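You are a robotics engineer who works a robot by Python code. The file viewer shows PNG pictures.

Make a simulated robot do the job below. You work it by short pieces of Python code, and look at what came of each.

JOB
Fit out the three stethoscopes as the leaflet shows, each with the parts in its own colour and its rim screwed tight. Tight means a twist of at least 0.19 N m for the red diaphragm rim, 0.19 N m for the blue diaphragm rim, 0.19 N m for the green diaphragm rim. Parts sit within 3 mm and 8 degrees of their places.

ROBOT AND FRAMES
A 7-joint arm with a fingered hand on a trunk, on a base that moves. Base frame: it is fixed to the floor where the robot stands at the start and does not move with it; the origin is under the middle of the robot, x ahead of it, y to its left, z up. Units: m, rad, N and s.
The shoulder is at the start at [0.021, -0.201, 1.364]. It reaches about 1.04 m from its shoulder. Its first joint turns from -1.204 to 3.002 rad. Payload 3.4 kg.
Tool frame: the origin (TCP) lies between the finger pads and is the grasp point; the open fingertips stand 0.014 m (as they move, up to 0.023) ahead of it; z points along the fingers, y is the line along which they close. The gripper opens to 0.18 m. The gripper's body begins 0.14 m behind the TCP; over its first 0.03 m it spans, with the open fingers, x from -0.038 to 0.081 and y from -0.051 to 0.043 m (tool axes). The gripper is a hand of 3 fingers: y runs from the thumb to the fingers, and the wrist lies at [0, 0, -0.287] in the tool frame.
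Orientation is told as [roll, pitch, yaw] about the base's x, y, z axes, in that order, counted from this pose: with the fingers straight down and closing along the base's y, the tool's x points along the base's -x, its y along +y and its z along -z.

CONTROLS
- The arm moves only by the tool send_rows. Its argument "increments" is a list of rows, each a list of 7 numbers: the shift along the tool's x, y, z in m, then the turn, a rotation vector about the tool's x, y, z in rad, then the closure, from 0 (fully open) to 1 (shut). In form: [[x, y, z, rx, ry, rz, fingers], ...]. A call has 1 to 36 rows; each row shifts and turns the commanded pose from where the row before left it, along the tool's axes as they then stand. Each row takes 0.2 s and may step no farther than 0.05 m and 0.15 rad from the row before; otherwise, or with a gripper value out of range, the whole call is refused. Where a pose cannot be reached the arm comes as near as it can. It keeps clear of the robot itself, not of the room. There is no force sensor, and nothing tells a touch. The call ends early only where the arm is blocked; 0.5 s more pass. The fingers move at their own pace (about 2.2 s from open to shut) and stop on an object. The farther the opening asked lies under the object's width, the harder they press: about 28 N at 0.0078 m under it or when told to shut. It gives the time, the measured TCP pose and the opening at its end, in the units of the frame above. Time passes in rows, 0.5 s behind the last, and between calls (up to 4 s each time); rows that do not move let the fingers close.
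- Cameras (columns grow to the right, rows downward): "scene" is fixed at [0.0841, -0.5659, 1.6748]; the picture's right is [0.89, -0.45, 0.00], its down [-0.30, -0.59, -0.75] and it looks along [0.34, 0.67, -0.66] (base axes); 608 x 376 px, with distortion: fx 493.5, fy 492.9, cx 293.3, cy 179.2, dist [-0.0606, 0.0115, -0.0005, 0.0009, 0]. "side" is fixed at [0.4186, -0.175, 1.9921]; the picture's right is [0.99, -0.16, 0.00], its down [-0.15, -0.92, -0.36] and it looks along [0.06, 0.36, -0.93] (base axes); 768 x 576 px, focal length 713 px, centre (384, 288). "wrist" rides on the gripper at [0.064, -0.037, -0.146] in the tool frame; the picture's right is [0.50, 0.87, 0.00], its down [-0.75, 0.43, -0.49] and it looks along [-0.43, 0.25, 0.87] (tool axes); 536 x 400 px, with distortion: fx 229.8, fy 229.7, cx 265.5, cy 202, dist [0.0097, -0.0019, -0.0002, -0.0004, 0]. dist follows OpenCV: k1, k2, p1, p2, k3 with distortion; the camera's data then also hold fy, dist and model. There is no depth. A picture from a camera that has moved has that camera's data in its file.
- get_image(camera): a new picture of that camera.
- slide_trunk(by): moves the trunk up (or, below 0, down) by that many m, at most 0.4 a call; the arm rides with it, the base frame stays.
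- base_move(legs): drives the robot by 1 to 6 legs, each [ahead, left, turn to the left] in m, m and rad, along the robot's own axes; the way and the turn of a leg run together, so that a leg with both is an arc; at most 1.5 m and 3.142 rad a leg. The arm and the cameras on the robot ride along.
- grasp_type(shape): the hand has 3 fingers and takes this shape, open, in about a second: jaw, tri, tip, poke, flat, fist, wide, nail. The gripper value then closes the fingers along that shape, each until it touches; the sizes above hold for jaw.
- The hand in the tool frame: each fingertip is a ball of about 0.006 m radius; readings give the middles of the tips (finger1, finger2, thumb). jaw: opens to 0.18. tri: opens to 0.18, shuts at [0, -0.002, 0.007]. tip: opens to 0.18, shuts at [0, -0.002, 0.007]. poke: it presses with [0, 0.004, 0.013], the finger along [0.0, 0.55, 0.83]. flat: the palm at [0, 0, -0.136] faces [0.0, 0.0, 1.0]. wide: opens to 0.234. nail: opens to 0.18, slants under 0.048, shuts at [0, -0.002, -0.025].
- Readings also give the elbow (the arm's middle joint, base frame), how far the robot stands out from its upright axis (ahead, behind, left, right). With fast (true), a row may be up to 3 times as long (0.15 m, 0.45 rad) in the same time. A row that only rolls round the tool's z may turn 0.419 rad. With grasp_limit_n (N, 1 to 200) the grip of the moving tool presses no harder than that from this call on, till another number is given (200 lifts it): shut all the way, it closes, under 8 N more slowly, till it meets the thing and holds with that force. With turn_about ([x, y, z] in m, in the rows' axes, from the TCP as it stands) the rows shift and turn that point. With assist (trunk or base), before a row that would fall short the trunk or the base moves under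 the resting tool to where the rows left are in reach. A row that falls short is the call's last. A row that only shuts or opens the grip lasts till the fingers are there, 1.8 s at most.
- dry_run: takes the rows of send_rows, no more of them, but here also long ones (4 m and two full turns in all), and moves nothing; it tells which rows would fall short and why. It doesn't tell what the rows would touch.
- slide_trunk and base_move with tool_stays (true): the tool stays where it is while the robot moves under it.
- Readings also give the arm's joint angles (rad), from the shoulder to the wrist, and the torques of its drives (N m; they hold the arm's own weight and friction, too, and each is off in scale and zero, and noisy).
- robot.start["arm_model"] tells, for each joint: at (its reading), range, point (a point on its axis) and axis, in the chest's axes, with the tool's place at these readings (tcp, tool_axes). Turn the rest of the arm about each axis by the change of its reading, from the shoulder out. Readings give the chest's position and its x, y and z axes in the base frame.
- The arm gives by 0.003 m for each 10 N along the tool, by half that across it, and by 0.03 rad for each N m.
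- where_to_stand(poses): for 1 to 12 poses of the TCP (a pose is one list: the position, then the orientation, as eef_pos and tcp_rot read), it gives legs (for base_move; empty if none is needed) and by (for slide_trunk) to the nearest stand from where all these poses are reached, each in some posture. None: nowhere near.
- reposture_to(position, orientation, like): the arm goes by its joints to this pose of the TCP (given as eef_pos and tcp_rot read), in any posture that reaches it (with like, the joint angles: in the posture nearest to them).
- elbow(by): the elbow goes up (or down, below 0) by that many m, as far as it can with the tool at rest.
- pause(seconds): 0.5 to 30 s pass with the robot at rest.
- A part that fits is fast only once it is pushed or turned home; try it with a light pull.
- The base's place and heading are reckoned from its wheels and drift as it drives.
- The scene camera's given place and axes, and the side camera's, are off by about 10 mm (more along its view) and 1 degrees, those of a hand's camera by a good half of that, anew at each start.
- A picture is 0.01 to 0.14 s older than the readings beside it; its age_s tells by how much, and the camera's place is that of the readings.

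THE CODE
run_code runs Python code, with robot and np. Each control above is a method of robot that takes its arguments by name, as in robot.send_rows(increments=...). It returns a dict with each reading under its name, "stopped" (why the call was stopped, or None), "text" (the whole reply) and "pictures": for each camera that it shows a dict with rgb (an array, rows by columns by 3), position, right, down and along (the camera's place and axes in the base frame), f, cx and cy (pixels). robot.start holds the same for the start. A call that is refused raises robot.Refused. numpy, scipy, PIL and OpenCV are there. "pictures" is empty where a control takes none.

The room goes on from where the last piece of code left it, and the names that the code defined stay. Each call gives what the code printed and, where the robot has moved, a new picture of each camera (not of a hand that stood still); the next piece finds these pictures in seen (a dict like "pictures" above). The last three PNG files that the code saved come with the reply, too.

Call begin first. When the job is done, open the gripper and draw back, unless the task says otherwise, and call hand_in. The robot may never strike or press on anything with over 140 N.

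Request:
begin()

```text
The code runs in /workdir/runs/start0.
t: 0.0
eef_pos: [0.3594, -0.4105, 1.1593]
tcp_rot: [0.0, -0.001, -0.001]
gripper_width: 0.1797
shape: jaw
fingertips: [[0.0838, 0.0469, 0.0067], [-0.083, 0.0487, 0.0071], [0.0003, -0.0962, 0.0066]]
joint angles: [0.909, 1.529, -0.651, 1.986, -1.496, 1.817, 2.025]
joint torques: [8.21, 10.81, 8.49, -0.19, 0.83, 0.06, 0.14]
elbow: [0.066, -0.5859, 1.364]
trunk travel left (down, up): [-0.47, 0.073]
robot x, y, heading: [-0.0009, -0.0011, -0.002]
stands out: [0.453, 0.256, 0.236, 0.663]
chest position: [0.0031, -0.0079, 1.3637]
chest axes: [[1.0, 0.0, -0.0043], [0.0, 1.0, 0.006], [0.0043, -0.006, 1.0]]
at 0 s; pictures: scene, wrist, side
```

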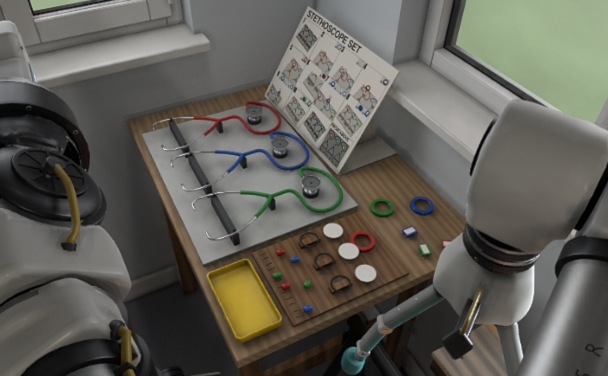

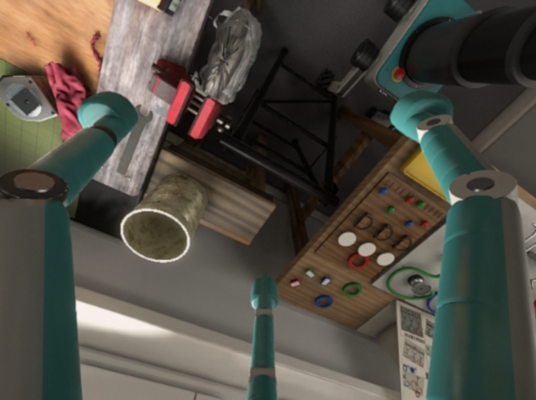

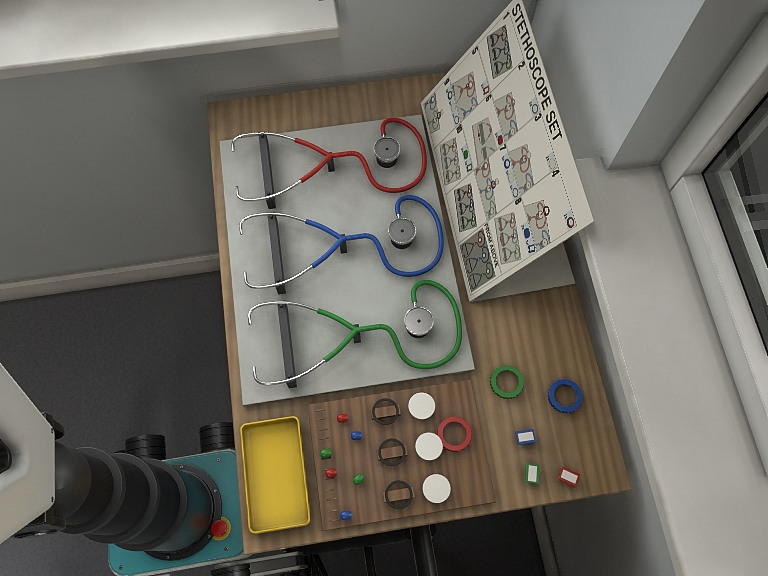

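```python
from PIL import Image
import cv2, os, json
print(robot.start.keys())
print(robot.start['text'] if 'text' in robot.start else '')
print(robot.start['arm_model'])
P=robot.start['pictures']
for k,v in P.items():
    print(k,{a:b for a,b in v.items() if a!='rgb'})
def crop(img,box,s,name):
    im=Image.fromarray(img).crop(box)
    im=im.resize((int(im.width*s),int(im.height*s)),Image.LANCZOS); im.save(name)
crop(P['side']['rgb'],(410,0,610,310),4,'a.png')
crop(P['side']['rgb'],(230,350,640,550),3.5,'b.png')
crop(P['scene']['rgb'],(255,0,410,180),6,'c.png')
```

```text
dict_keys(['stopped', 'text', 't', 'eef_pos', 'tcp_rot', 'gripper_width', 'shape', 'fingertips', 'joint angles', 'joint torques', 'elbow', 'trunk travel left (down, up)', 'robot x, y, heading', 'stands out', 'chest position', 'chest axes', 'pictures', 'arm_model'])
t: 0.0
eef_pos: [0.3594, -0.4105, 1.1593]
tcp_rot: [0.0, -0.001, -0.001]
gripper_width: 0.1797
shape: jaw
fingertips: [[0.0838, 0.0469, 0.0067], [-0.083, 0.0487, 0.0071], [0.0003, -0.0962, 0.0066]]
joint angles: [0.909, 1.529, -0.651, 1.986, -1.496, 1.817, 2.025]
joint torques: [8.21, 10.81, 8.49, -0.19, 0.83, 0.06, 0.14]
elbow: [0.066, -0.5859, 1.364]
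trunk travel left (down, up): [-0.47, 0.073]
robot x, y, heading: [-0.0009, -0.0011, -0.002]
stands out: [0.453, 0.256, 0.236, 0.663]
chest position: [0.0031, -0.0079, 1.3637]
chest axes: [[1.0, 0.0, -0.0043], [0.0, 1.0, 0.006], [0.0043, -0.006, 1.0]]
{'at': [0.91001, 1.52873, -0.65048, 1.98688, -1.49505, 1.81759, 2.02528], 'range': [[-1.15192, 2.96706], [-0.40143, 2.56563], [-2.56563, 2.56563], [0.03491, 2.51327], [-2.86234, 2.86234], [-2.00713, 2.00713], [-3.00197, 3.00197]], 'point': [[0.018, -0.1178, 0.0013], [0.018, -0.1928, 0.0018], [0.0218, -0.3081, -0.0005], [0.0618, -0.5764, 0.0025], [0.1741, -0.5567, 0.033], [0.3551, -0.3936, 0.0911], [0.3554, -0.3942, 0.0361]], 'axis': [[0.0, -1.0, 0.006], [-0.6126, -0.0047, -0.7904], [0.0332, -0.9993, -0.0197], [-0.2575, -0.0276, 0.9659], [0.8699, 0.4285, 0.2441], [-0.4389, 0.8984, -0.0129], [0.0055, -0.0117, -0.9999]], 'slides': [False, False, False, False, False, False, False], 'tcp': [0.3567, -0.3969, -0.1961], 'tool_axes': [[-1.0, 0.0001, -0.0055], [0.0001, 0.9999, -0.0117], [0.0055, -0.0117, -0.9999]]}
scene {'position': array([ 0.0841, -0.5659,  1.6748]), 'right': array([ 0.8912, -0.4536,  0.    ]), 'down': array([-0.3016, -0.5925, -0.747 ]), 'along': array([ 0.3389,  0.6657, -0.6649]), 'f': 493.5, 'cx': 293.3, 'cy': 179.2, 'fy': 492.9, 'dist': array([-0.0606,  0.0115, -0.0005,  0.0009,  0.    ]), 'model': 'radial', 'age_s': 0.132}
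wrist {'position': array([ 0.2972, -0.4464,  1.3045]), 'right': array([-0.4997,  0.8662,  0.0015]), 'down': array([0.7539, 0.434 , 0.4932]), 'along': array([ 0.4265,  0.2476, -0.8699]), 'f': 229.8, 'cx': 265.5, 'cy': 202.0, 'fy': 229.7, 'dist': array([ 0.0097, -0.0019, -0.0002, -0.0004,  0.    ]), 'model': 'radial', 'age_s': 0.13}
side {'position': array([ 0.4186, -0.175 ,  1.9921]), 'right': array([ 0.9868, -0.1618,  0.    ]), 'down': array([-0.1509, -0.9205, -0.3603]), 'along': array([ 0.0583,  0.3556, -0.9328]), 'f': 713.1, 'cx': 384.0, 'cy': 288.0, 'age_s': 0.108}
at 0 s; pictures: a.png, b.png, c.png
```

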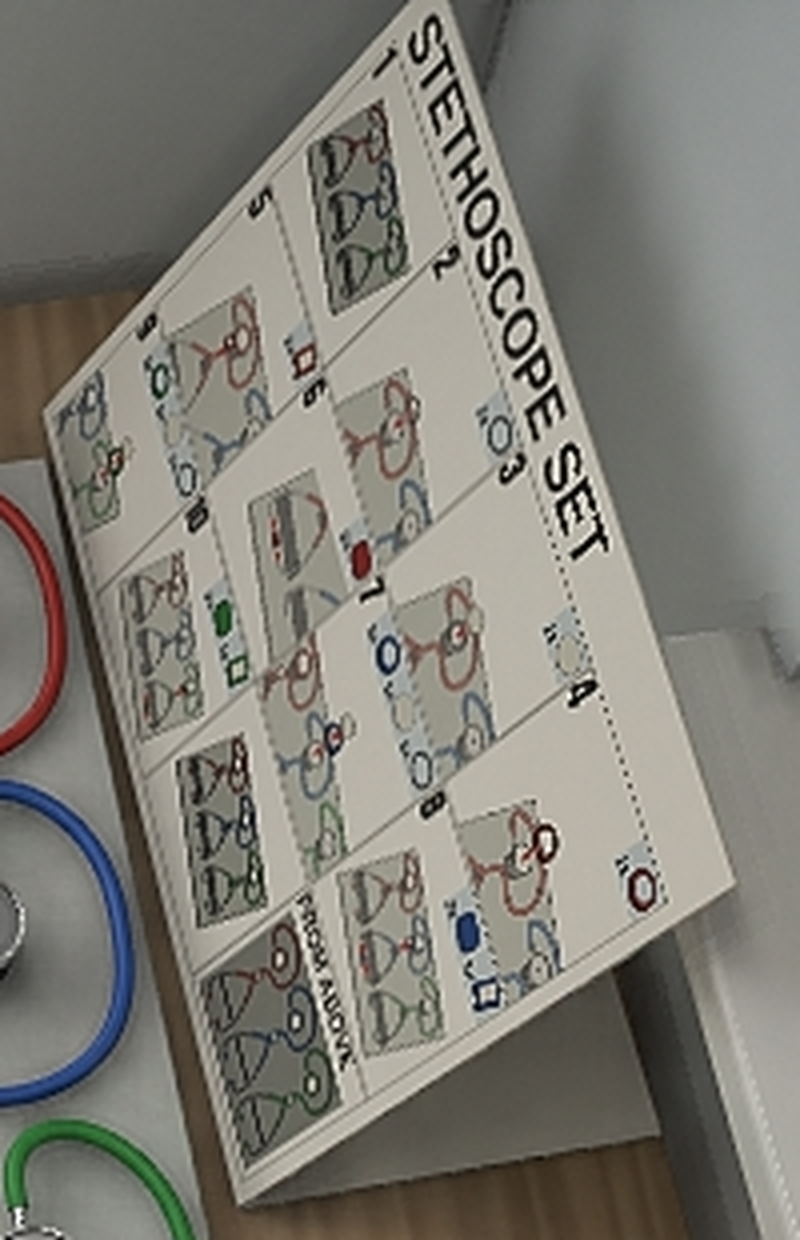

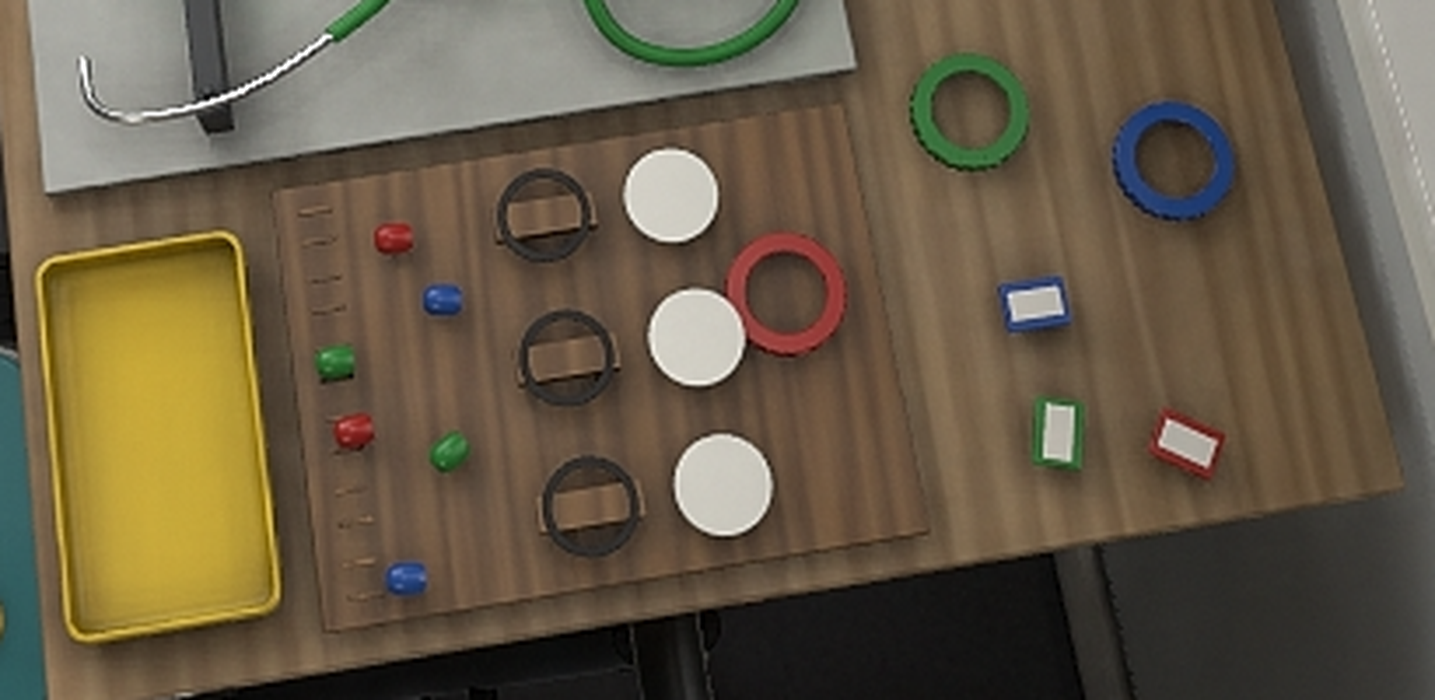

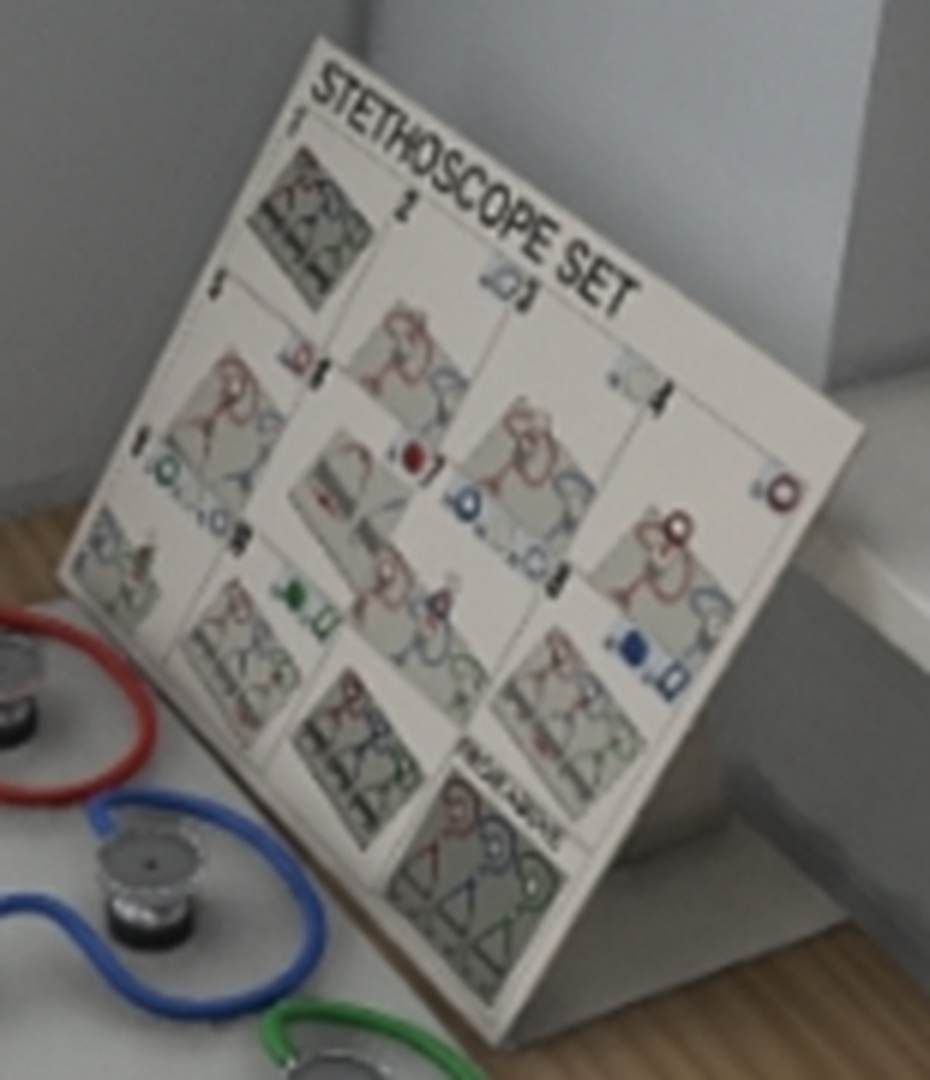

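```python
from scipy.spatial.transform import Rotation as Rot
from scipy.optimize import least_squares
np.set_printoptions(precision=4,suppress=True,linewidth=160)
def camK(c):
    return np.array([[c['f'],0,c['cx']],[0,c.get('fy',c['f']),c['cy']],[0,0,1.]]), np.array(c.get('dist',np.zeros(5)),float)
def camR(c):
    M=np.stack([c['right'],c['down'],c['along']],1)
    u,s,vt=np.linalg.svd(M); return u@vt
def ray(c,uv):
    K,D=camK(c)
    p=cv2.undistortPoints(np.array(uv,float).reshape(-1,1,2),K,D).reshape(-1,2)
    d=np.c_[p,np.ones(len(p))]@camR(c).T
    d/=np.linalg.norm(d,axis=1,keepdims=True)
    return d[0] if np.ndim(uv)==1 else d
def proj(c,X):
    K,D=camK(c)
    Xc=(np.array(X,float).reshape(-1,3)-c['position'])@camR(c)
    uv,_=cv2.projectPoints(Xc,np.zeros(3),np.zeros(3),K,D)
    uv=uv.reshape(-1,2)
    return uv[0] if np.ndim(X)==1 else uv
def onz(c,uv,z):
    d=ray(c,uv); o=np.array(c['position'])
    return o+d*((z-o[2])/d[...,2:3])
def tri(obs):
    A=np.zeros((3,3));b=np.zeros(3)
    for c,uv in obs:
        d=ray(c,uv);M=np.eye(3)-np.outer(d,d);A+=M;b+=M@c['position']
    X=np.linalg.solve(A,b)
    return X,[float(np.linalg.norm(proj(c,X)-uv)) for c,uv in obs]
S=P['scene'];D=P['side'];W=P['wrist']
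pts={'green rim':((382,207),(507,382),(351,289)),'blue rim':((421,205),(565,396),(323,301)),'red rim':((362,241),(455,434),(358,261)),
'disc1':((333,231),(421,406),(385,259)),'disc3':((365,273),(436,489),(347,240)),'green chest':((311,181),(419,321),(416,283)),
'leaf bl':((265,96),(421,103),None),'leaf br':((338,174),(470,301),None),'leaf tr':((398,70),(594,221),None),'leaf tl':((308,6),(519,-2),None),
'plate c1':((204,265),(244,405),None),'plate c2':((357,206),(475,370),None),'plate c3':((143,133),(221,142),None),'board c':((294,325),(323,531),None)}
for k,(a,b,c) in pts.items():
    print(k,*tri([(S,a),(D,b)]), tri([(S,a),(D,b),(W,c)]) if c else '')
```

```text
green rim [0.6547 0.0714 0.849 ] [3.955153358704673, 5.77403343483768] (array([0.663 , 0.0753, 0.83  ]), [6.291435376731105, 3.8857287112236967, 3.3420852749544983])
blue rim [0.7419 0.0339 0.8495] [4.215437758785794, 6.276941448364249] (array([0.752 , 0.0371, 0.8293]), [6.709967673664769, 4.242117634166451, 3.3890692860353986])
red rim [0.5538 0.0022 0.85  ] [4.320908877465146, 6.022484263305848] (array([0.5582, 0.0036, 0.8391]), [5.821360411316629, 4.4892838811245035, 2.4179433267236075])
disc1 [0.5085 0.0535 0.8551] [3.898406305073163, 5.433371922185136] (array([0.5128, 0.0556, 0.8446]), [5.357676987263612, 3.943190777472127, 2.506954311035885])
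disc3 [ 0.5085 -0.0769  0.8543] [4.156378086536923, 5.599594895588179] (array([ 0.5121, -0.0768,  0.8464]), [5.633427665895309, 3.9856168768486975, 2.362199988953969])
green chest [0.5252 0.1845 0.8934] [4.612552688585067, 6.730613252485379] (array([0.5352, 0.198 , 0.8571]), [8.82144802901048, 5.0523122617449685, 6.2298421893077975])
leaf bl [0.6085 0.6264 0.8567] [4.49187526309811, 7.263046686820771] 
leaf br [0.6227 0.2194 0.8501] [4.039055293727397, 6.033544655579696] 
leaf tr [0.765  0.2177 1.1128] [4.92683769427751, 8.306654492019193] 
leaf tl [0.745  0.608  1.1231] [5.600953775846483, 10.091475735209798] 
plate c1 [0.223  0.1055 0.8377] [4.852872168591755, 6.346435428934768] 
plate c2 [0.6058 0.1009 0.8479] [4.7457775128512285, 6.874604429702496] 
plate c3 [0.225  0.5996 0.8605] [5.662290102095027, 8.545082282100262] 
board c [ 0.327  -0.1092  0.8367] [4.260366359304701, 5.3409600177644485]
at 0 s; pictures: none, as the robot has not moved
```

```python
R0=np.diag([-1.,1,-1])
def rpy2R(r): return Rot.from_euler('xyz',r).as_matrix()@R0
def R2rpy(R): return Rot.from_matrix(R@R0.T).as_euler('xyz')
def Rz(a): return Rot.from_euler('z',a).as_matrix()
def Rx(a): return Rot.from_euler('x',a).as_matrix()
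def Ry(a): return Rot.from_euler('y',a).as_matrix()
def Rdown(yaw): return Rz(yaw)@R0
class St: pass
st=St(); st.r=robot.start; st.grip=0.0
st.p=np.array(st.r['eef_pos']); st.R=rpy2R(st.r['tcp_rot'])
def meas(r=None):
    r=r or st.r
    return np.array(r['eef_pos'],float),rpy2R(r['tcp_rot'])
def mkrows(p0,Ra,p1,Rb,g,step=0.03,rstep=0.1,n=None):
    p0=np.array(p0,float);p1=np.array(p1,float)
    rv=Rot.from_matrix(Ra.T@Rb).as_rotvec()
    if n is None: n=max(1,int(np.ceil(max(np.linalg.norm(p1-p0)/step,np.linalg.norm(rv)/rstep)-1e-9)))
    rows=[]
    for i in range(n):
        Ri=Ra@Rot.from_rotvec(rv*i/n).as_matrix()
        rows.append([*map(float,Ri.T@(p1-p0)/n),*map(float,rv/n),float(g)])
    return rows
for poses in [[[0.53,0.5,0.9,0,0,0]],[[0.53,0.18,0.9,0,0,0]],[[0.53,0.5,0.9,0,0,0],[0.73,-0.08,0.85,0,0,0],[0.24,0.56,0.88,0,0,0],[0.34,-0.08,0.85,0,0,0],[0.75,0.03,0.85,0,0,0]],
   [[0.53,0.5,0.9,0,0,1.57],[0.73,-0.08,0.85,0,0,1.57],[0.24,0.56,0.88,0,0,1.57],[0.34,-0.08,0.85,0,0,1.57],[0.75,0.03,0.85,0,0,1.57]]]:
    r=robot.where_to_stand(poses=poses); print(r['text'])
r=robot.dry_run(increments=mkrows(st.p,st.R,[0.42,-0.02,1.05],Rdown(0),0)); print(r)
for uv in [(235,450),(108,545),(115,574),(215,425),(145,437)]:
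    print(uv,onz(D,uv,0.25),onz(D,uv,0.1))
for uv in [(208,100),(245,555),(632,490),(445,70)]:
    print(uv,onz(D,uv,0.835))
for uv in [(0,290),(215,262)]:
    print('floor',onz(D,uv,0.0))
```

```text
legs: [[0.075, 0.3, 0.0]]
by: -0.1
legs: []
by: -0.3
legs: [[0.075, 0.225, 0.0], [0.0, 0.0, 0.262]]
by: -0.1
legs: [[0.075, 0.225, 0.0], [0.0, 0.0, 0.262]]
by: -0.1
{'stopped': None, 'text': 'every row is in reach\nfingertips at the last pose, as now bent (base frame): [[0.337, 0.029, 1.045], [0.503, 0.029, 1.045], [0.42, -0.115, 1.045]]', 'every row is in reach': '', 'fingertips at the last pose, as now bent (base frame)': [[0.337, 0.029, 1.045], [0.503, 0.029, 1.045], [0.42, -0.115, 1.045]], 'pictures': {}}
(235, 450) [0.1058 0.1345 0.25  ] [0.0789 0.1612 0.1   ]
(108, 545) [-0.2011 -0.0333  0.25  ] [-0.2545 -0.0211  0.1   ]
(115, 574) [-0.187  -0.0983  0.25  ] [-0.2391 -0.0917  0.1   ]
(215, 425) [0.063  0.2024 0.25  ] [0.0323 0.2349 0.1   ]
(145, 437) [-0.1067  0.2008  0.25  ] [-0.1519  0.2332  0.1   ]
(208, 100) [0.2177 0.7064 0.835 ]
(245, 555) [ 0.2121 -0.129   0.835 ]
(632, 490) [ 0.8197 -0.1319  0.835 ]
(445, 70) [0.6842 0.7015 0.835 ]
floor [-0.5915  0.7639  0.    ]
floor [ 0.0502  0.751  -0.    ]
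at 0 s; pictures: scene, wrist, side
```

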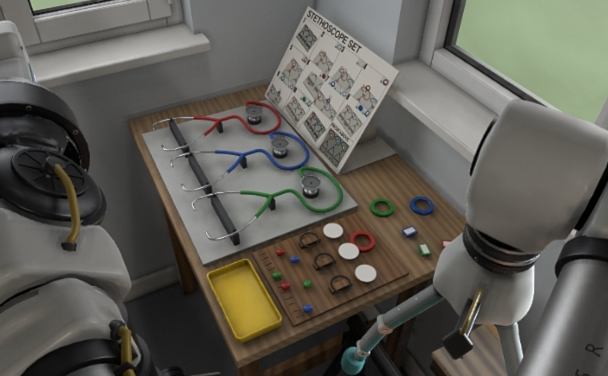

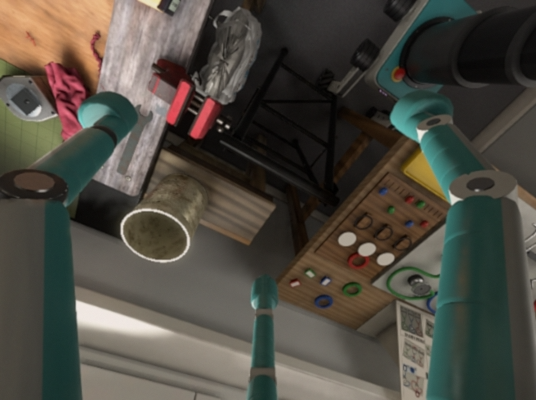

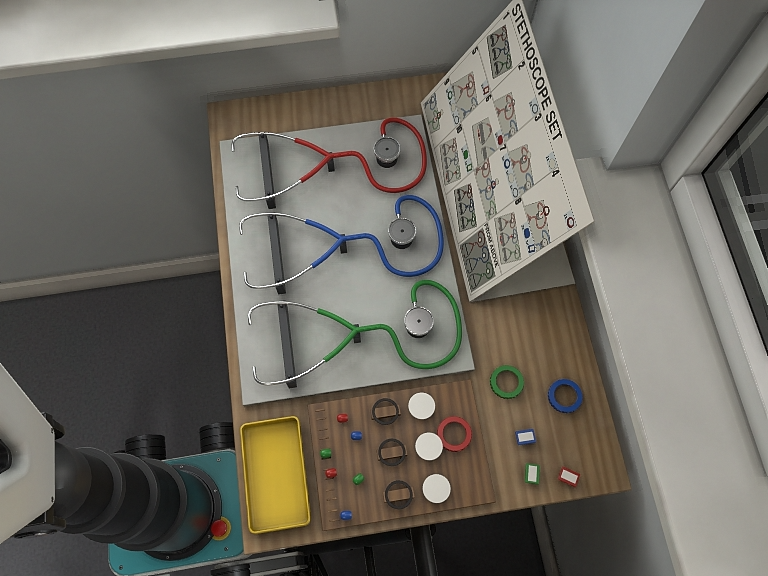

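```python
def show(r,keys=('t','eef_pos','tcp_rot','gripper_width','joint angles','stopped')):
    print({k:r.get(k) for k in keys})
r=robot.base_move(legs=[[0,0.28,0]]); st.r=r; print(r['text'])
```

```text
t: 2.2
eef_pos: [0.3608, -0.4098, 1.1602]
tcp_rot: [0.002, 0.001, -0.001]
gripper_width: 0.1797
shape: jaw
fingertips: [[0.0838, 0.0469, 0.0067], [-0.083, 0.0487, 0.0071], [0.0003, -0.0962, 0.0066]]
joint angles: [0.909, 1.529, -0.651, 1.984, -1.494, 1.817, 2.023]
joint torques: [8.31, 11.07, 8.63, -0.09, 0.83, 0.06, 0.15]
elbow: [0.0654, -0.5857, 1.3622]
trunk travel left (down, up): [-0.47, 0.073]
robot x, y, heading: [-0.0003, -0.001, -0.003]
stands out: [0.453, 0.256, 0.235, 0.663]
chest position: [0.0033, -0.0068, 1.3639]
chest axes: [[1.0, 0.0, -0.0043], [0.0, 1.0, 0.0059], [0.0043, -0.0059, 1.0]]
stopped in leg 1: the robot was blocked (the scanner: something stands in the base's way); the commanded pose is now the measured one
at 2 s; pictures: scene, wrist, side
```

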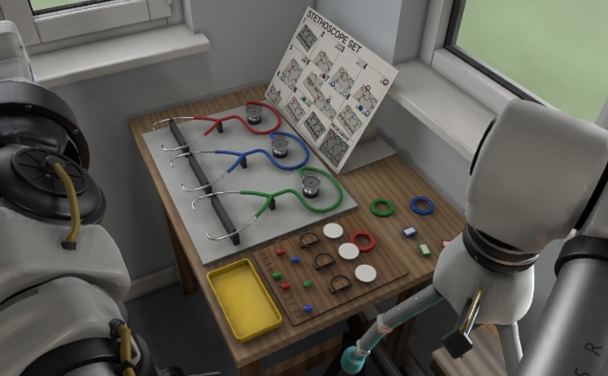

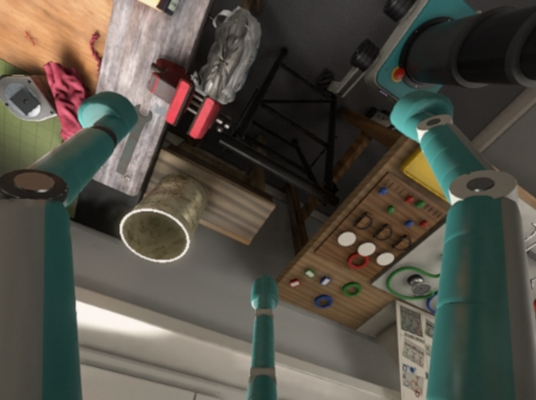

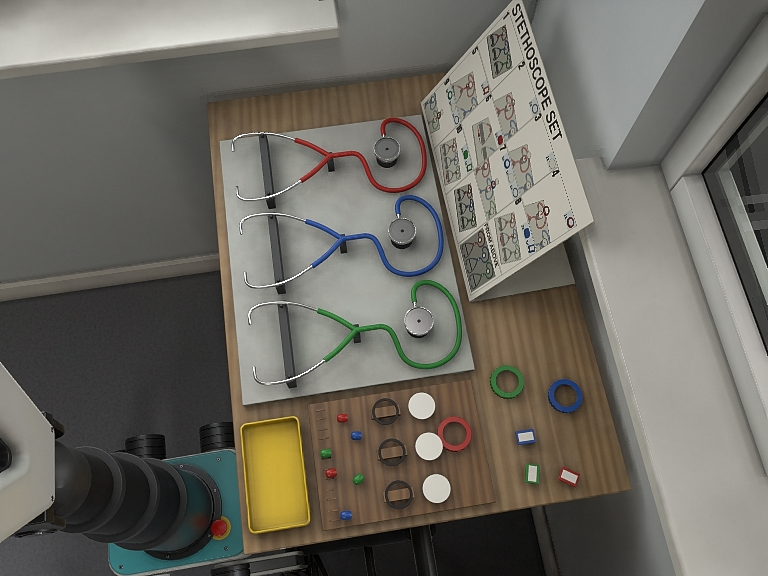

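```python
crop(seen['wrist']['rgb'],(230,0,536,250),4,'a.png')
im=seen['side']['rgb'].astype(float); im=(255*(im/255)**0.55).astype(np.uint8)
crop(im,(0,380,480,576),3,'b.png')
im=seen['scene']['rgb'].astype(float); im=(255*(im/255)**0.55).astype(np.uint8)
crop(im,(80,180,480,376),3.5,'c.png')
W=seen['wrist']
for uv in [(365,72),(385,95),(410,20),(398,73),(325,80),(363,52),(398,5)]:
    print(uv,onz(W,uv,0.0),onz(W,uv,0.1),onz(W,uv,0.25))
```

```text
(365, 72) [ 0.0523 -0.0206  0.    ] [ 0.071  -0.0533  0.1   ] [ 0.099  -0.1023  0.25  ]
(385, 95) [0.0788 0.1393 0.    ] [0.0955 0.0943 0.1   ] [0.1205 0.0269 0.25  ]
(410, 20) [-0.201  0.015  0.   ] [-0.1629 -0.0204  0.1   ] [-0.1057 -0.0736  0.25  ]
(398, 73) [-0.0255  0.1234  0.    ] [-0.0008  0.0796  0.1   ] [0.0362 0.014  0.25  ]
(325, 80) [ 0.1784 -0.17    0.    ] [ 0.1874 -0.1913  0.1   ] [ 0.201  -0.2232  0.25  ]
(363, 52) [-0.0053 -0.0855  0.    ] [ 0.0178 -0.1132  0.1   ] [ 0.0525 -0.1548  0.25  ]
(398, 5) [-0.2116 -0.0704  0.    ] [-0.1726 -0.0993  0.1   ] [-0.1143 -0.1427  0.25  ]
at 2 s; pictures: a.png, b.png, c.png
```

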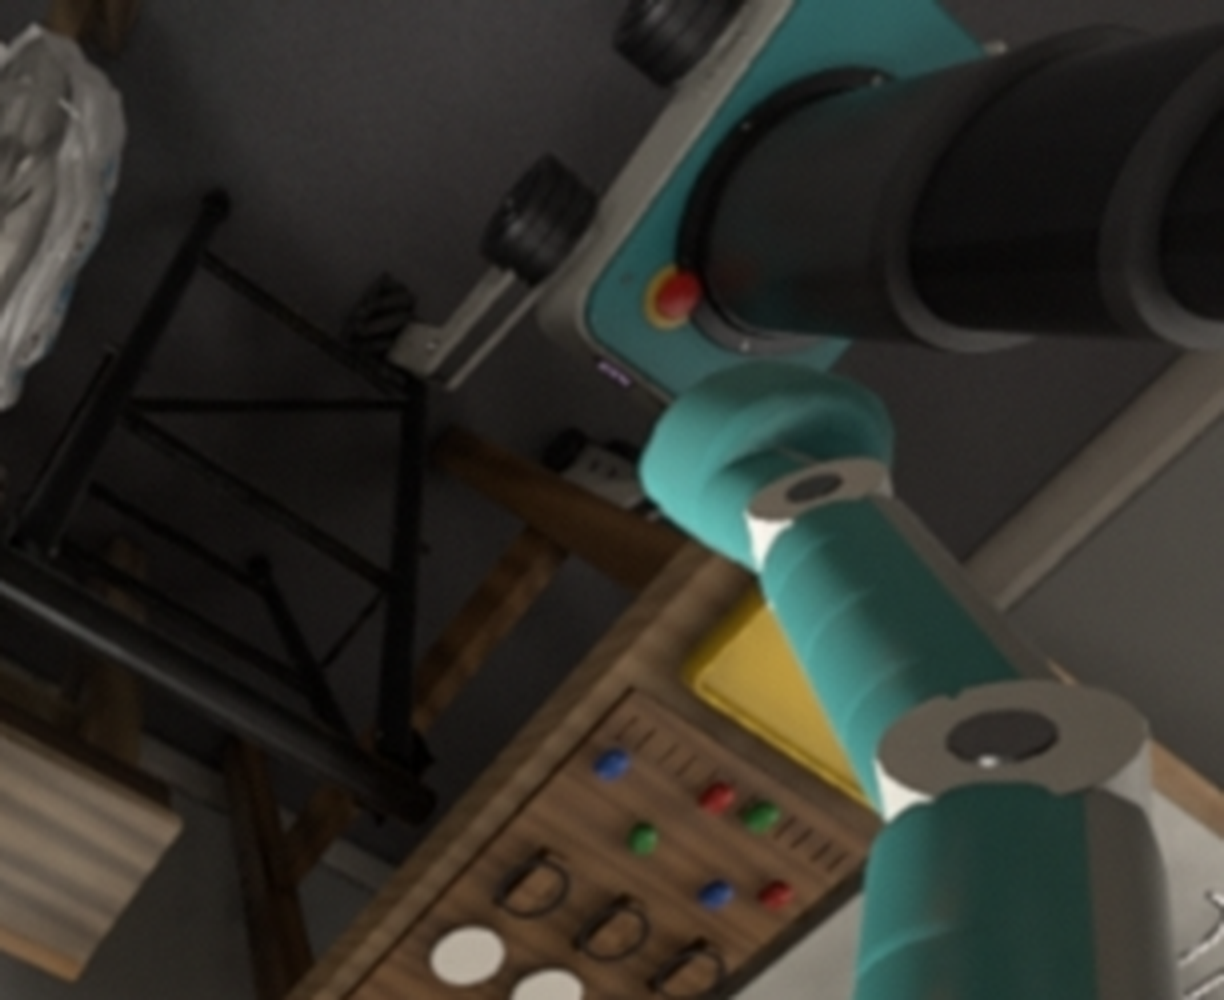

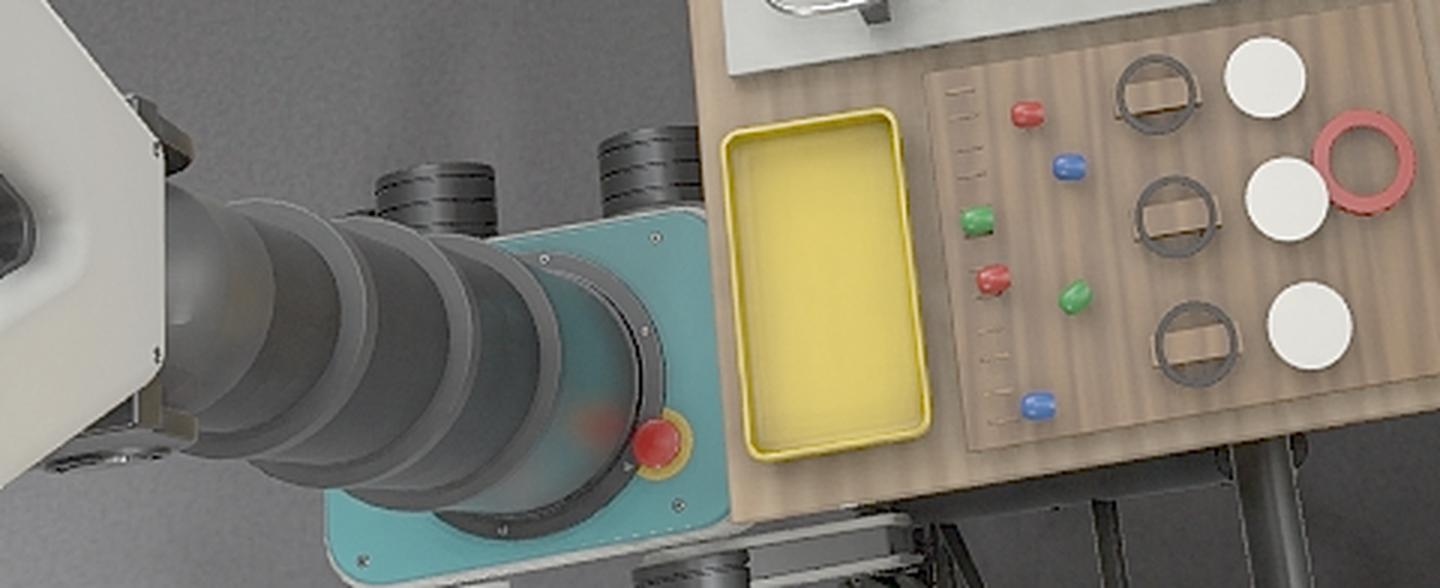

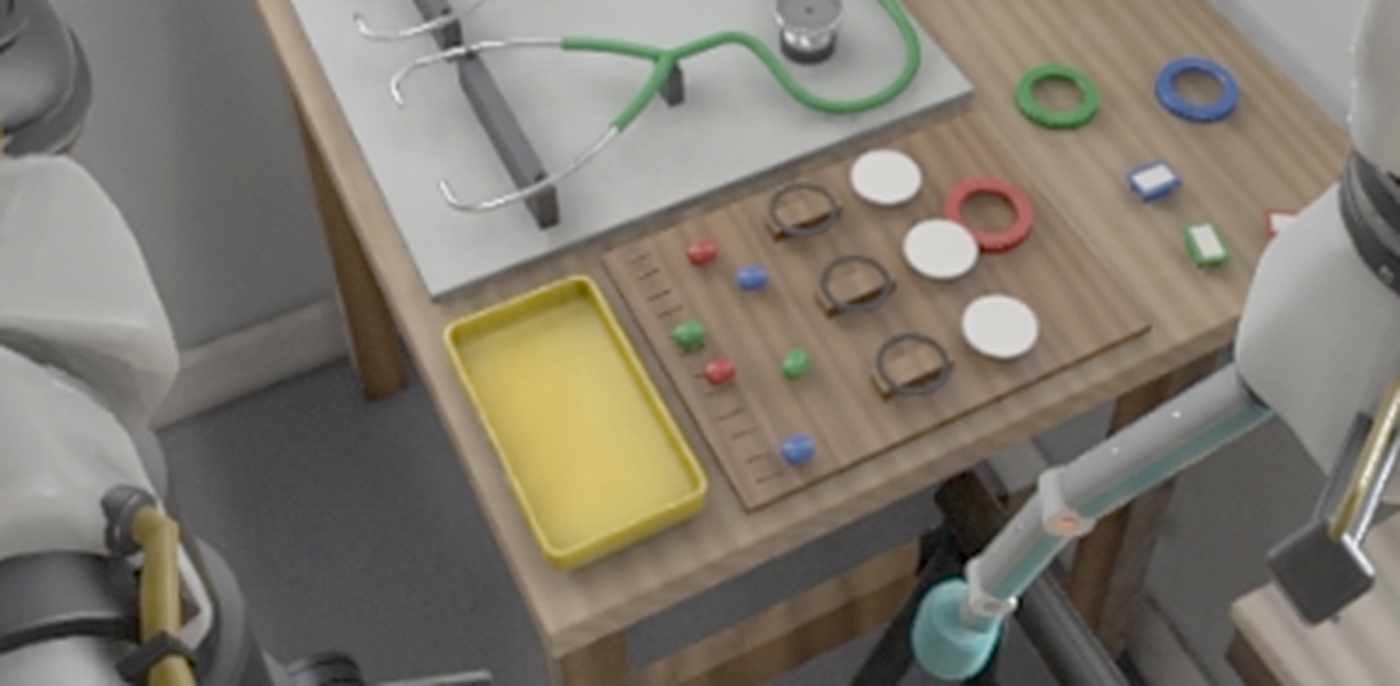

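```python
r=robot.base_move(legs=[[-0.08,0,0],[0,0.29,0]]); st.r=r; print(r['text'])
```

```text
t: 5.8
eef_pos: [0.2836, -0.1215, 1.1595]
tcp_rot: [0.0, 0.002, 0.009]
gripper_width: 0.1797
shape: jaw
fingertips: [[0.0838, 0.0469, 0.0067], [-0.083, 0.0487, 0.0071], [0.0003, -0.0962, 0.0066]]
joint angles: [0.901, 1.546, -0.656, 1.972, -1.489, 1.799, 2.0]
joint torques: [7.61, 11.14, 8.25, -0.65, 0.87, 0.01, 0.16]
elbow: [-0.0147, -0.2967, 1.3662]
trunk travel left (down, up): [-0.47, 0.073]
robot x, y, heading: [-0.0822, 0.2887, 0.01]
stands out: [0.452, 0.271, 0.254, 0.656]
chest position: [-0.0785, 0.2852, 1.3634]
chest axes: [[1.0, 0.0083, -0.0037], [-0.0083, 1.0, 0.0017], [0.0037, -0.0017, 1.0]]
at 6 s; pictures: scene, wrist, side
```

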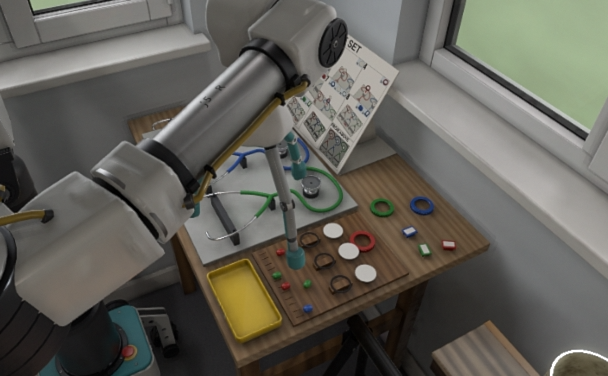

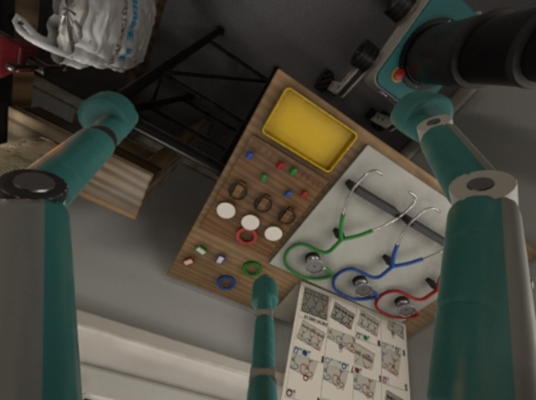

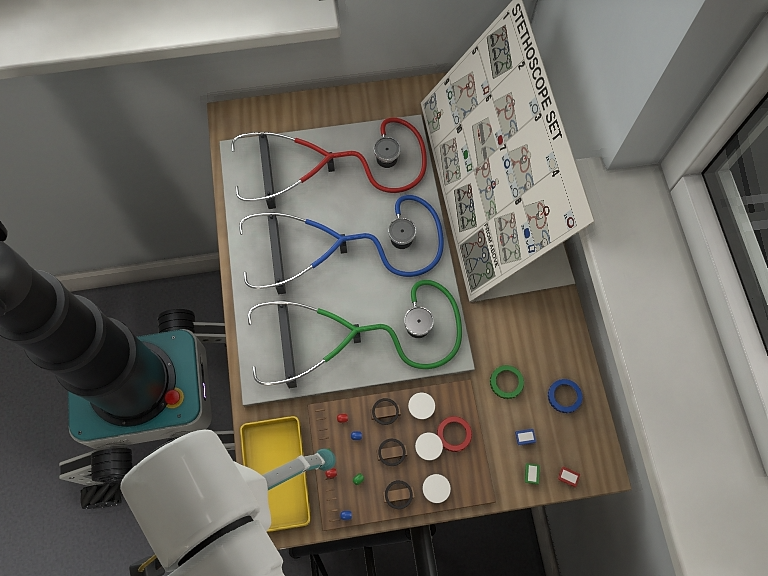

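```python
AM=robot.start['arm_model']
q0=np.array(AM['at']);qlim=np.array(AM['range']);AP=np.array(AM['point']);AX=np.array(AM['axis']);AX/=np.linalg.norm(AX,axis=1,keepdims=True)
T0=np.array(AM['tcp']);TA=np.array(AM['tool_axes']).T
def fk(q,full=False):
    R=np.eye(3);t=np.zeros(3);pts=[];axs=[]
    for i in range(7):
        pts.append(R@AP[i]+t);axs.append(R@AX[i])
        Ri=Rot.from_rotvec(AX[i]*(q[i]-q0[i])).as_matrix()
        t=R@(AP[i]-Ri@AP[i])+t;R=R@Ri
    if full: return R@T0+t,R@TA,np.array(pts),np.array(axs)
    return R@T0+t,R@TA
def fkw(r,q=None):
    C=np.array(r['chest axes']).T;c=np.array(r['chest position'])
    p,R=fk(np.array(r['joint angles']) if q is None else q);return C@p+c,C@R
p,R=fkw(st.r);print(p,R2rpy(R),st.r['eef_pos'],st.r['tcp_rot'])
p,R=fkw(robot.start);print(p,R2rpy(R))
_,_,pts,axs=fk(q0,True);print(np.linalg.norm(np.diff(pts,axis=0),axis=1), np.linalg.norm(pts[3]-pts[1]),np.linalg.norm(pts[5]-pts[3]))
def ik(p,R,chest,qs):
    def f(q):
        a,b=fk(q);return np.r_[(a+chest-p)*10,Rot.from_matrix(b@R.T).as_rotvec()*3,(q-qs)*0.003]
    s=least_squares(f,np.clip(qs,qlim[:,0]+1e-3,qlim[:,1]-1e-3),bounds=(qlim[:,0],qlim[:,1]))
    return s.x,np.linalg.norm(s.fun[:6])
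for chest in [(0.0,0.285,1.264),(0.05,0.285,1.264),(0.05,0.285,1.2)]:
    print(chest)
    for p in [(0.53,0.5,0.88),(0.53,0.18,0.88),(0.73,-0.08,0.84),(0.76,0.03,0.84),(0.25,0.58,0.87),(0.25,0.15,0.87),(0.35,-0.08,0.84)]:
        q,e=ik(np.array(p),Rdown(0),np.array(chest),q0);print(p,q.round(2),round(e,3))
poses=[[0.53,0.5,0.88,0,0,0],[0.73,-0.08,0.84,0,0,0],[0.24,0.58,0.87,0,0,0],[0.34,-0.08,0.85,0,0,0],[0.76,0.03,0.84,0,0,0],[0.24,0.15,0.87,0,0,0],[0.24,0.35,0.87,0,0,0],[0.53,0.5,0.98,0,0,0]]
print(robot.where_to_stand(poses=poses)['text'])
```

```text
[ 0.2816 -0.1149  1.1636] [-0.0039 -0.0011  0.0071] [0.2836, -0.1215, 1.1595] [0.0, 0.002, 0.009]
[ 0.359  -0.4041  1.1632] [-0.0062 -0.0006 -0.0011]
[0.075  0.1154 0.2713 0.118  0.2505 0.055 ] 0.3860931105316437 0.3567782084152562
(0.0, 0.285, 1.264)
(0.53, 0.5, 0.88) [ 1.19 -0.16 -1.16  0.96 -2.15  1.71  2.57] 0.0
(0.53, 0.18, 0.88) [ 1.03  0.59 -1.02  1.57 -2.02  1.77  2.38] 0.0
(0.73, -0.08, 0.84) [ 1.31  0.33 -0.19  0.12 -2.86  1.44  1.26] 0.009
(0.76, 0.03, 0.84) [ 1.32  0.18 -0.23  0.12 -2.86  1.42  1.41] 0.096
(0.25, 0.58, 0.87) [ 0.75 -0.34 -1.18  1.51 -2.48  2.01  3.  ] 0.16
(0.25, 0.15, 0.87) [ 0.65  0.89 -0.94  2.43 -2.04  1.86  2.87] 0.0
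(0.35, -0.08, 0.84) [ 0.58  1.45 -0.9   2.   -1.79  1.33  2.11] 0.0
(0.05, 0.285, 1.264)
(0.53, 0.5, 0.88) [ 1.13 -0.11 -1.17  1.17 -2.16  1.77  2.7 ] 0.0
(0.53, 0.18, 0.88) [ 0.97  0.65 -1.01  1.74 -2.01  1.8   2.48] 0.0
(0.73, -0.08, 0.84) [ 1.17  0.63 -0.99  0.71 -2.03  1.53  1.56] 0.0
(0.76, 0.03, 0.84) [ 1.22  0.44 -1.02  0.62 -2.06  1.53  1.68] 0.0
(0.25, 0.58, 0.87) [ 0.66 -0.34 -1.21  1.59 -2.53  2.01  3.  ] 0.379
(0.25, 0.15, 0.87) [ 0.76  0.93 -1.13  2.51 -2.02  1.79  3.  ] 0.117
(0.35, -0.08, 0.84) [ 0.58  1.58 -0.99  2.13 -1.79  1.21  2.16] 0.0
(0.05, 0.285, 1.2)
(0.53, 0.5, 0.88) [ 1.23 -0.12 -1.15  1.19 -2.07  1.84  2.74] 0.0
(0.53, 0.18, 0.88) [ 1.08  0.64 -0.98  1.77 -1.91  1.89  2.52] 0.0
(0.73, -0.08, 0.84) [ 1.24  0.67 -0.98  0.78 -2.02  1.64  1.59] 0.0
(0.76, 0.03, 0.84) [ 1.29  0.47 -1.02  0.7  -2.05  1.63  1.71] 0.0
(0.25, 0.58, 0.87) [ 2.25 -0.4  -2.15  1.72 -0.66  0.71  3.  ] 0.516
(0.25, 0.15, 0.87) [ 0.73  0.83 -0.86  2.51 -1.82  2.01  3.  ] 0.252
(0.35, -0.08, 0.84) [ 0.68  1.65 -0.95  2.19 -1.67  1.32  2.14] 0.0
legs: [[0.15, 0.0, 0.0]]
by: 0.0
at 6 s; pictures: scene, wrist, side
```

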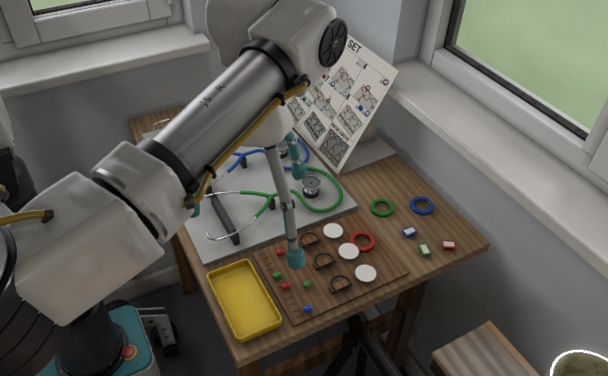

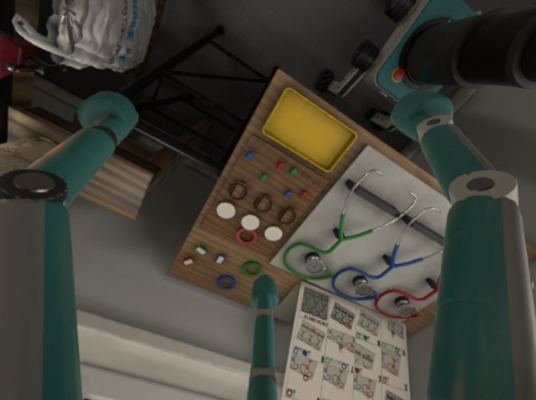

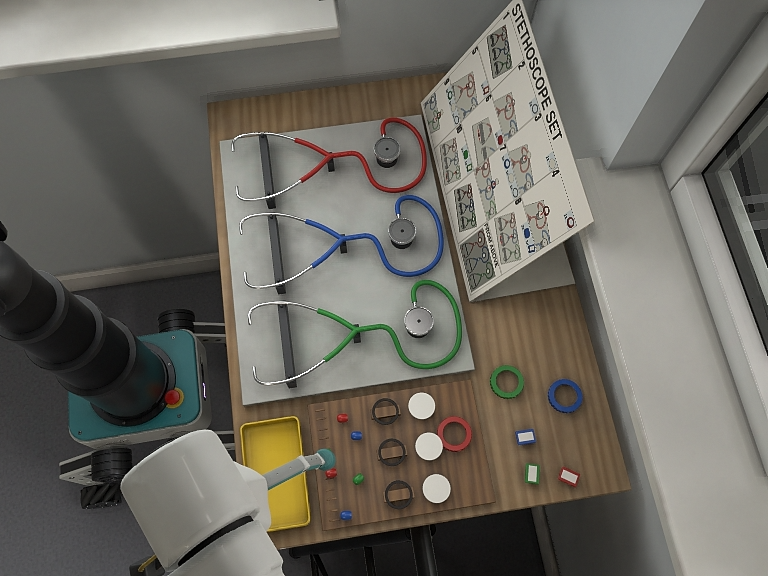

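```python
r=robot.base_move(legs=[[0.11,0,0]]); st.r=r; print(r['text'])
if not r['stopped']:
    r=robot.slide_trunk(by=-0.08); st.r=r; print(r['text'])
```

```text
t: 7.9
eef_pos: [0.3912, -0.1243, 1.1582]
tcp_rot: [0.003, -0.001, 0.004]
gripper_width: 0.1797
shape: jaw
fingertips: [[0.0838, 0.0469, 0.0067], [-0.083, 0.0487, 0.0071], [0.0003, -0.0962, 0.0066]]
joint angles: [0.913, 1.522, -0.648, 1.991, -1.497, 1.826, 2.035]
joint torques: [8.59, 11.16, 8.79, -0.09, 0.78, 0.05, 0.12]
elbow: [0.0984, -0.2968, 1.3604]
trunk travel left (down, up): [-0.47, 0.073]
robot x, y, heading: [0.0289, 0.2868, 0.011]
stands out: [0.453, 0.286, 0.255, 0.669]
chest position: [0.0323, 0.2734, 1.3636]
chest axes: [[1.0, 0.0058, -0.0048], [-0.0057, 0.9999, 0.0103], [0.0049, -0.0103, 0.9999]]
t: 9.6
eef_pos: [0.3906, -0.1242, 1.0795]
tcp_rot: [0.002, -0.001, 0.004]
gripper_width: 0.1797
shape: jaw
fingertips: [[0.0838, 0.0469, 0.0067], [-0.083, 0.0487, 0.0071], [0.0003, -0.0962, 0.0066]]
joint angles: [0.885, 1.548, -0.611, 1.997, -1.484, 1.81, 2.021]
joint torques: [8.2, 11.41, 8.79, -0.14, 0.75, 0.09, 0.13]
elbow: [0.0935, -0.2983, 1.2864]
trunk travel left (down, up): [-0.39, 0.153]
robot x, y, heading: [0.029, 0.2865, 0.011]
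stands out: [0.453, 0.285, 0.255, 0.664]
chest position: [0.0341, 0.2789, 1.2824]
chest axes: [[0.9998, 0.0058, -0.02], [-0.0056, 1.0, 0.0075], [0.02, -0.0074, 0.9998]]
at 10 s; pictures: scene, wrist, side
```

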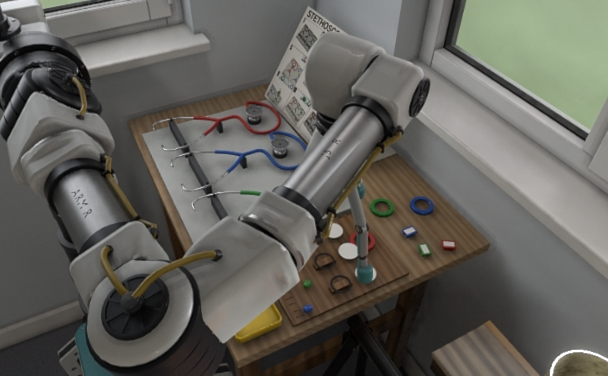

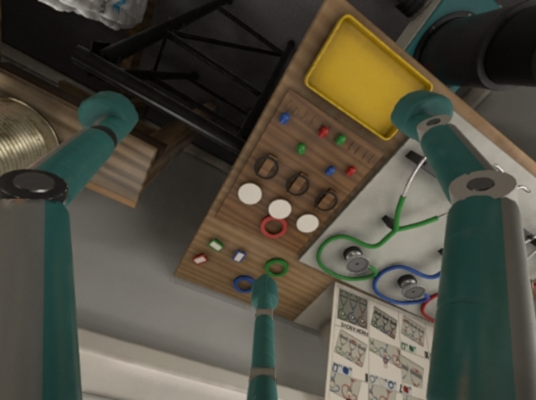

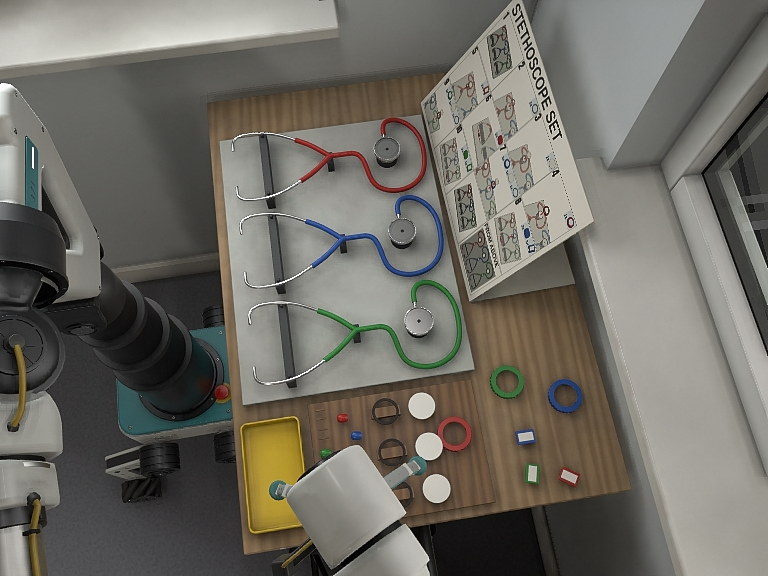

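```python
LOG=[]
def send(rows,**kw):
    r=None
    for i in range(0,len(rows),36):
        r=robot.send_rows(increments=rows[i:i+36],**kw); st.r=r
        st.grip=rows[min(i+35,len(rows)-1)][6]
        if r['stopped']: print('STOPPED',r['stopped'],'|',r['text'].splitlines()[-1]); break
    return r
def path_rows(wps,g=None,step=0.03,rstep=0.1):
    g=st.grip if g is None else g
    p,R=meas();rows=[]
    for (p1,R1) in wps:
        R1=R if R1 is None else R1
        rows+=mkrows(p,R,p1,R1,g,step,rstep);p,R=np.array(p1,float),R1
    return rows
def perr(p1,R1):
    p,R=meas();return np.array(p1)-p,Rot.from_matrix(R1@R.T).as_rotvec()
def go(wps,g=None,step=0.03,rstep=0.1,fix=0,tol=0.0005,check=True,**kw):
    rows=path_rows(wps,g,step,rstep)
    if check:
        d=robot.dry_run(increments=rows) if len(rows)<=36 else robot.dry_run(increments=path_rows(wps,g,0.1,0.3))
        if 'every row is in reach' not in d['text']:
            print('DRY:',d['text']); raise RuntimeError('not reachable')
    r=send(rows,**kw)
    if r['stopped']: raise RuntimeError('stopped')
    p1,R1=wps[-1]
    for i in range(fix):
        e,w=perr(p1,R1)
        if np.linalg.norm(e)<tol and np.linalg.norm(w)<0.005: break
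        r=send(path_rows([(p1,R1)],g),**kw)
    return r
def wrist():
    r=robot.get_image(camera='wrist'); c=r['pictures']['wrist']; return c
nL=np.array([-0.89,0,0.456]); upL=np.array([0.456,0,0.89]); L0=np.array([0.62,0.42,0.845])
Rl=Ry(-np.radians(60))@Rdown(np.radians(-30))
camT=np.array([0.064,-0.037,-0.146])
def leafpose(y,s,d):
    c=L0+upL*s+nL*d; c[1]=y
    return c-Rl@camT
pl=leafpose(0.40,0.15,0.27);print(pl)
print(ik(pl,Rl,np.array(st.r['chest position']),np.array(st.r['joint angles'])))
print(robot.dry_run(increments=path_rows([([0.42,0.1,1.08],Rdown(0)),(pl,Rl)]))['text'])
```

```text
[0.6115 0.4    1.0926]
(array([ 1.0367,  0.1817, -0.8982,  2.0221, -2.8623,  1.8592,  3.002 ]), np.float64(0.5974001183956255))
would fall short: row 14, 15, 17, 20 (row 14: joint 6, 7 at its end (1 is at the shoulder); short by 0.009 m and 0.035 rad; another posture of the arm reaches the last pose; with assist the robot looks for a place from which the rows are in reach)
fingertips at the last pose, as now bent (base frame): [[0.592, 0.487, 1.049], [0.664, 0.404, 1.173], [0.592, 0.32, 1.049]]
at 10 s; pictures: scene, wrist, side
```

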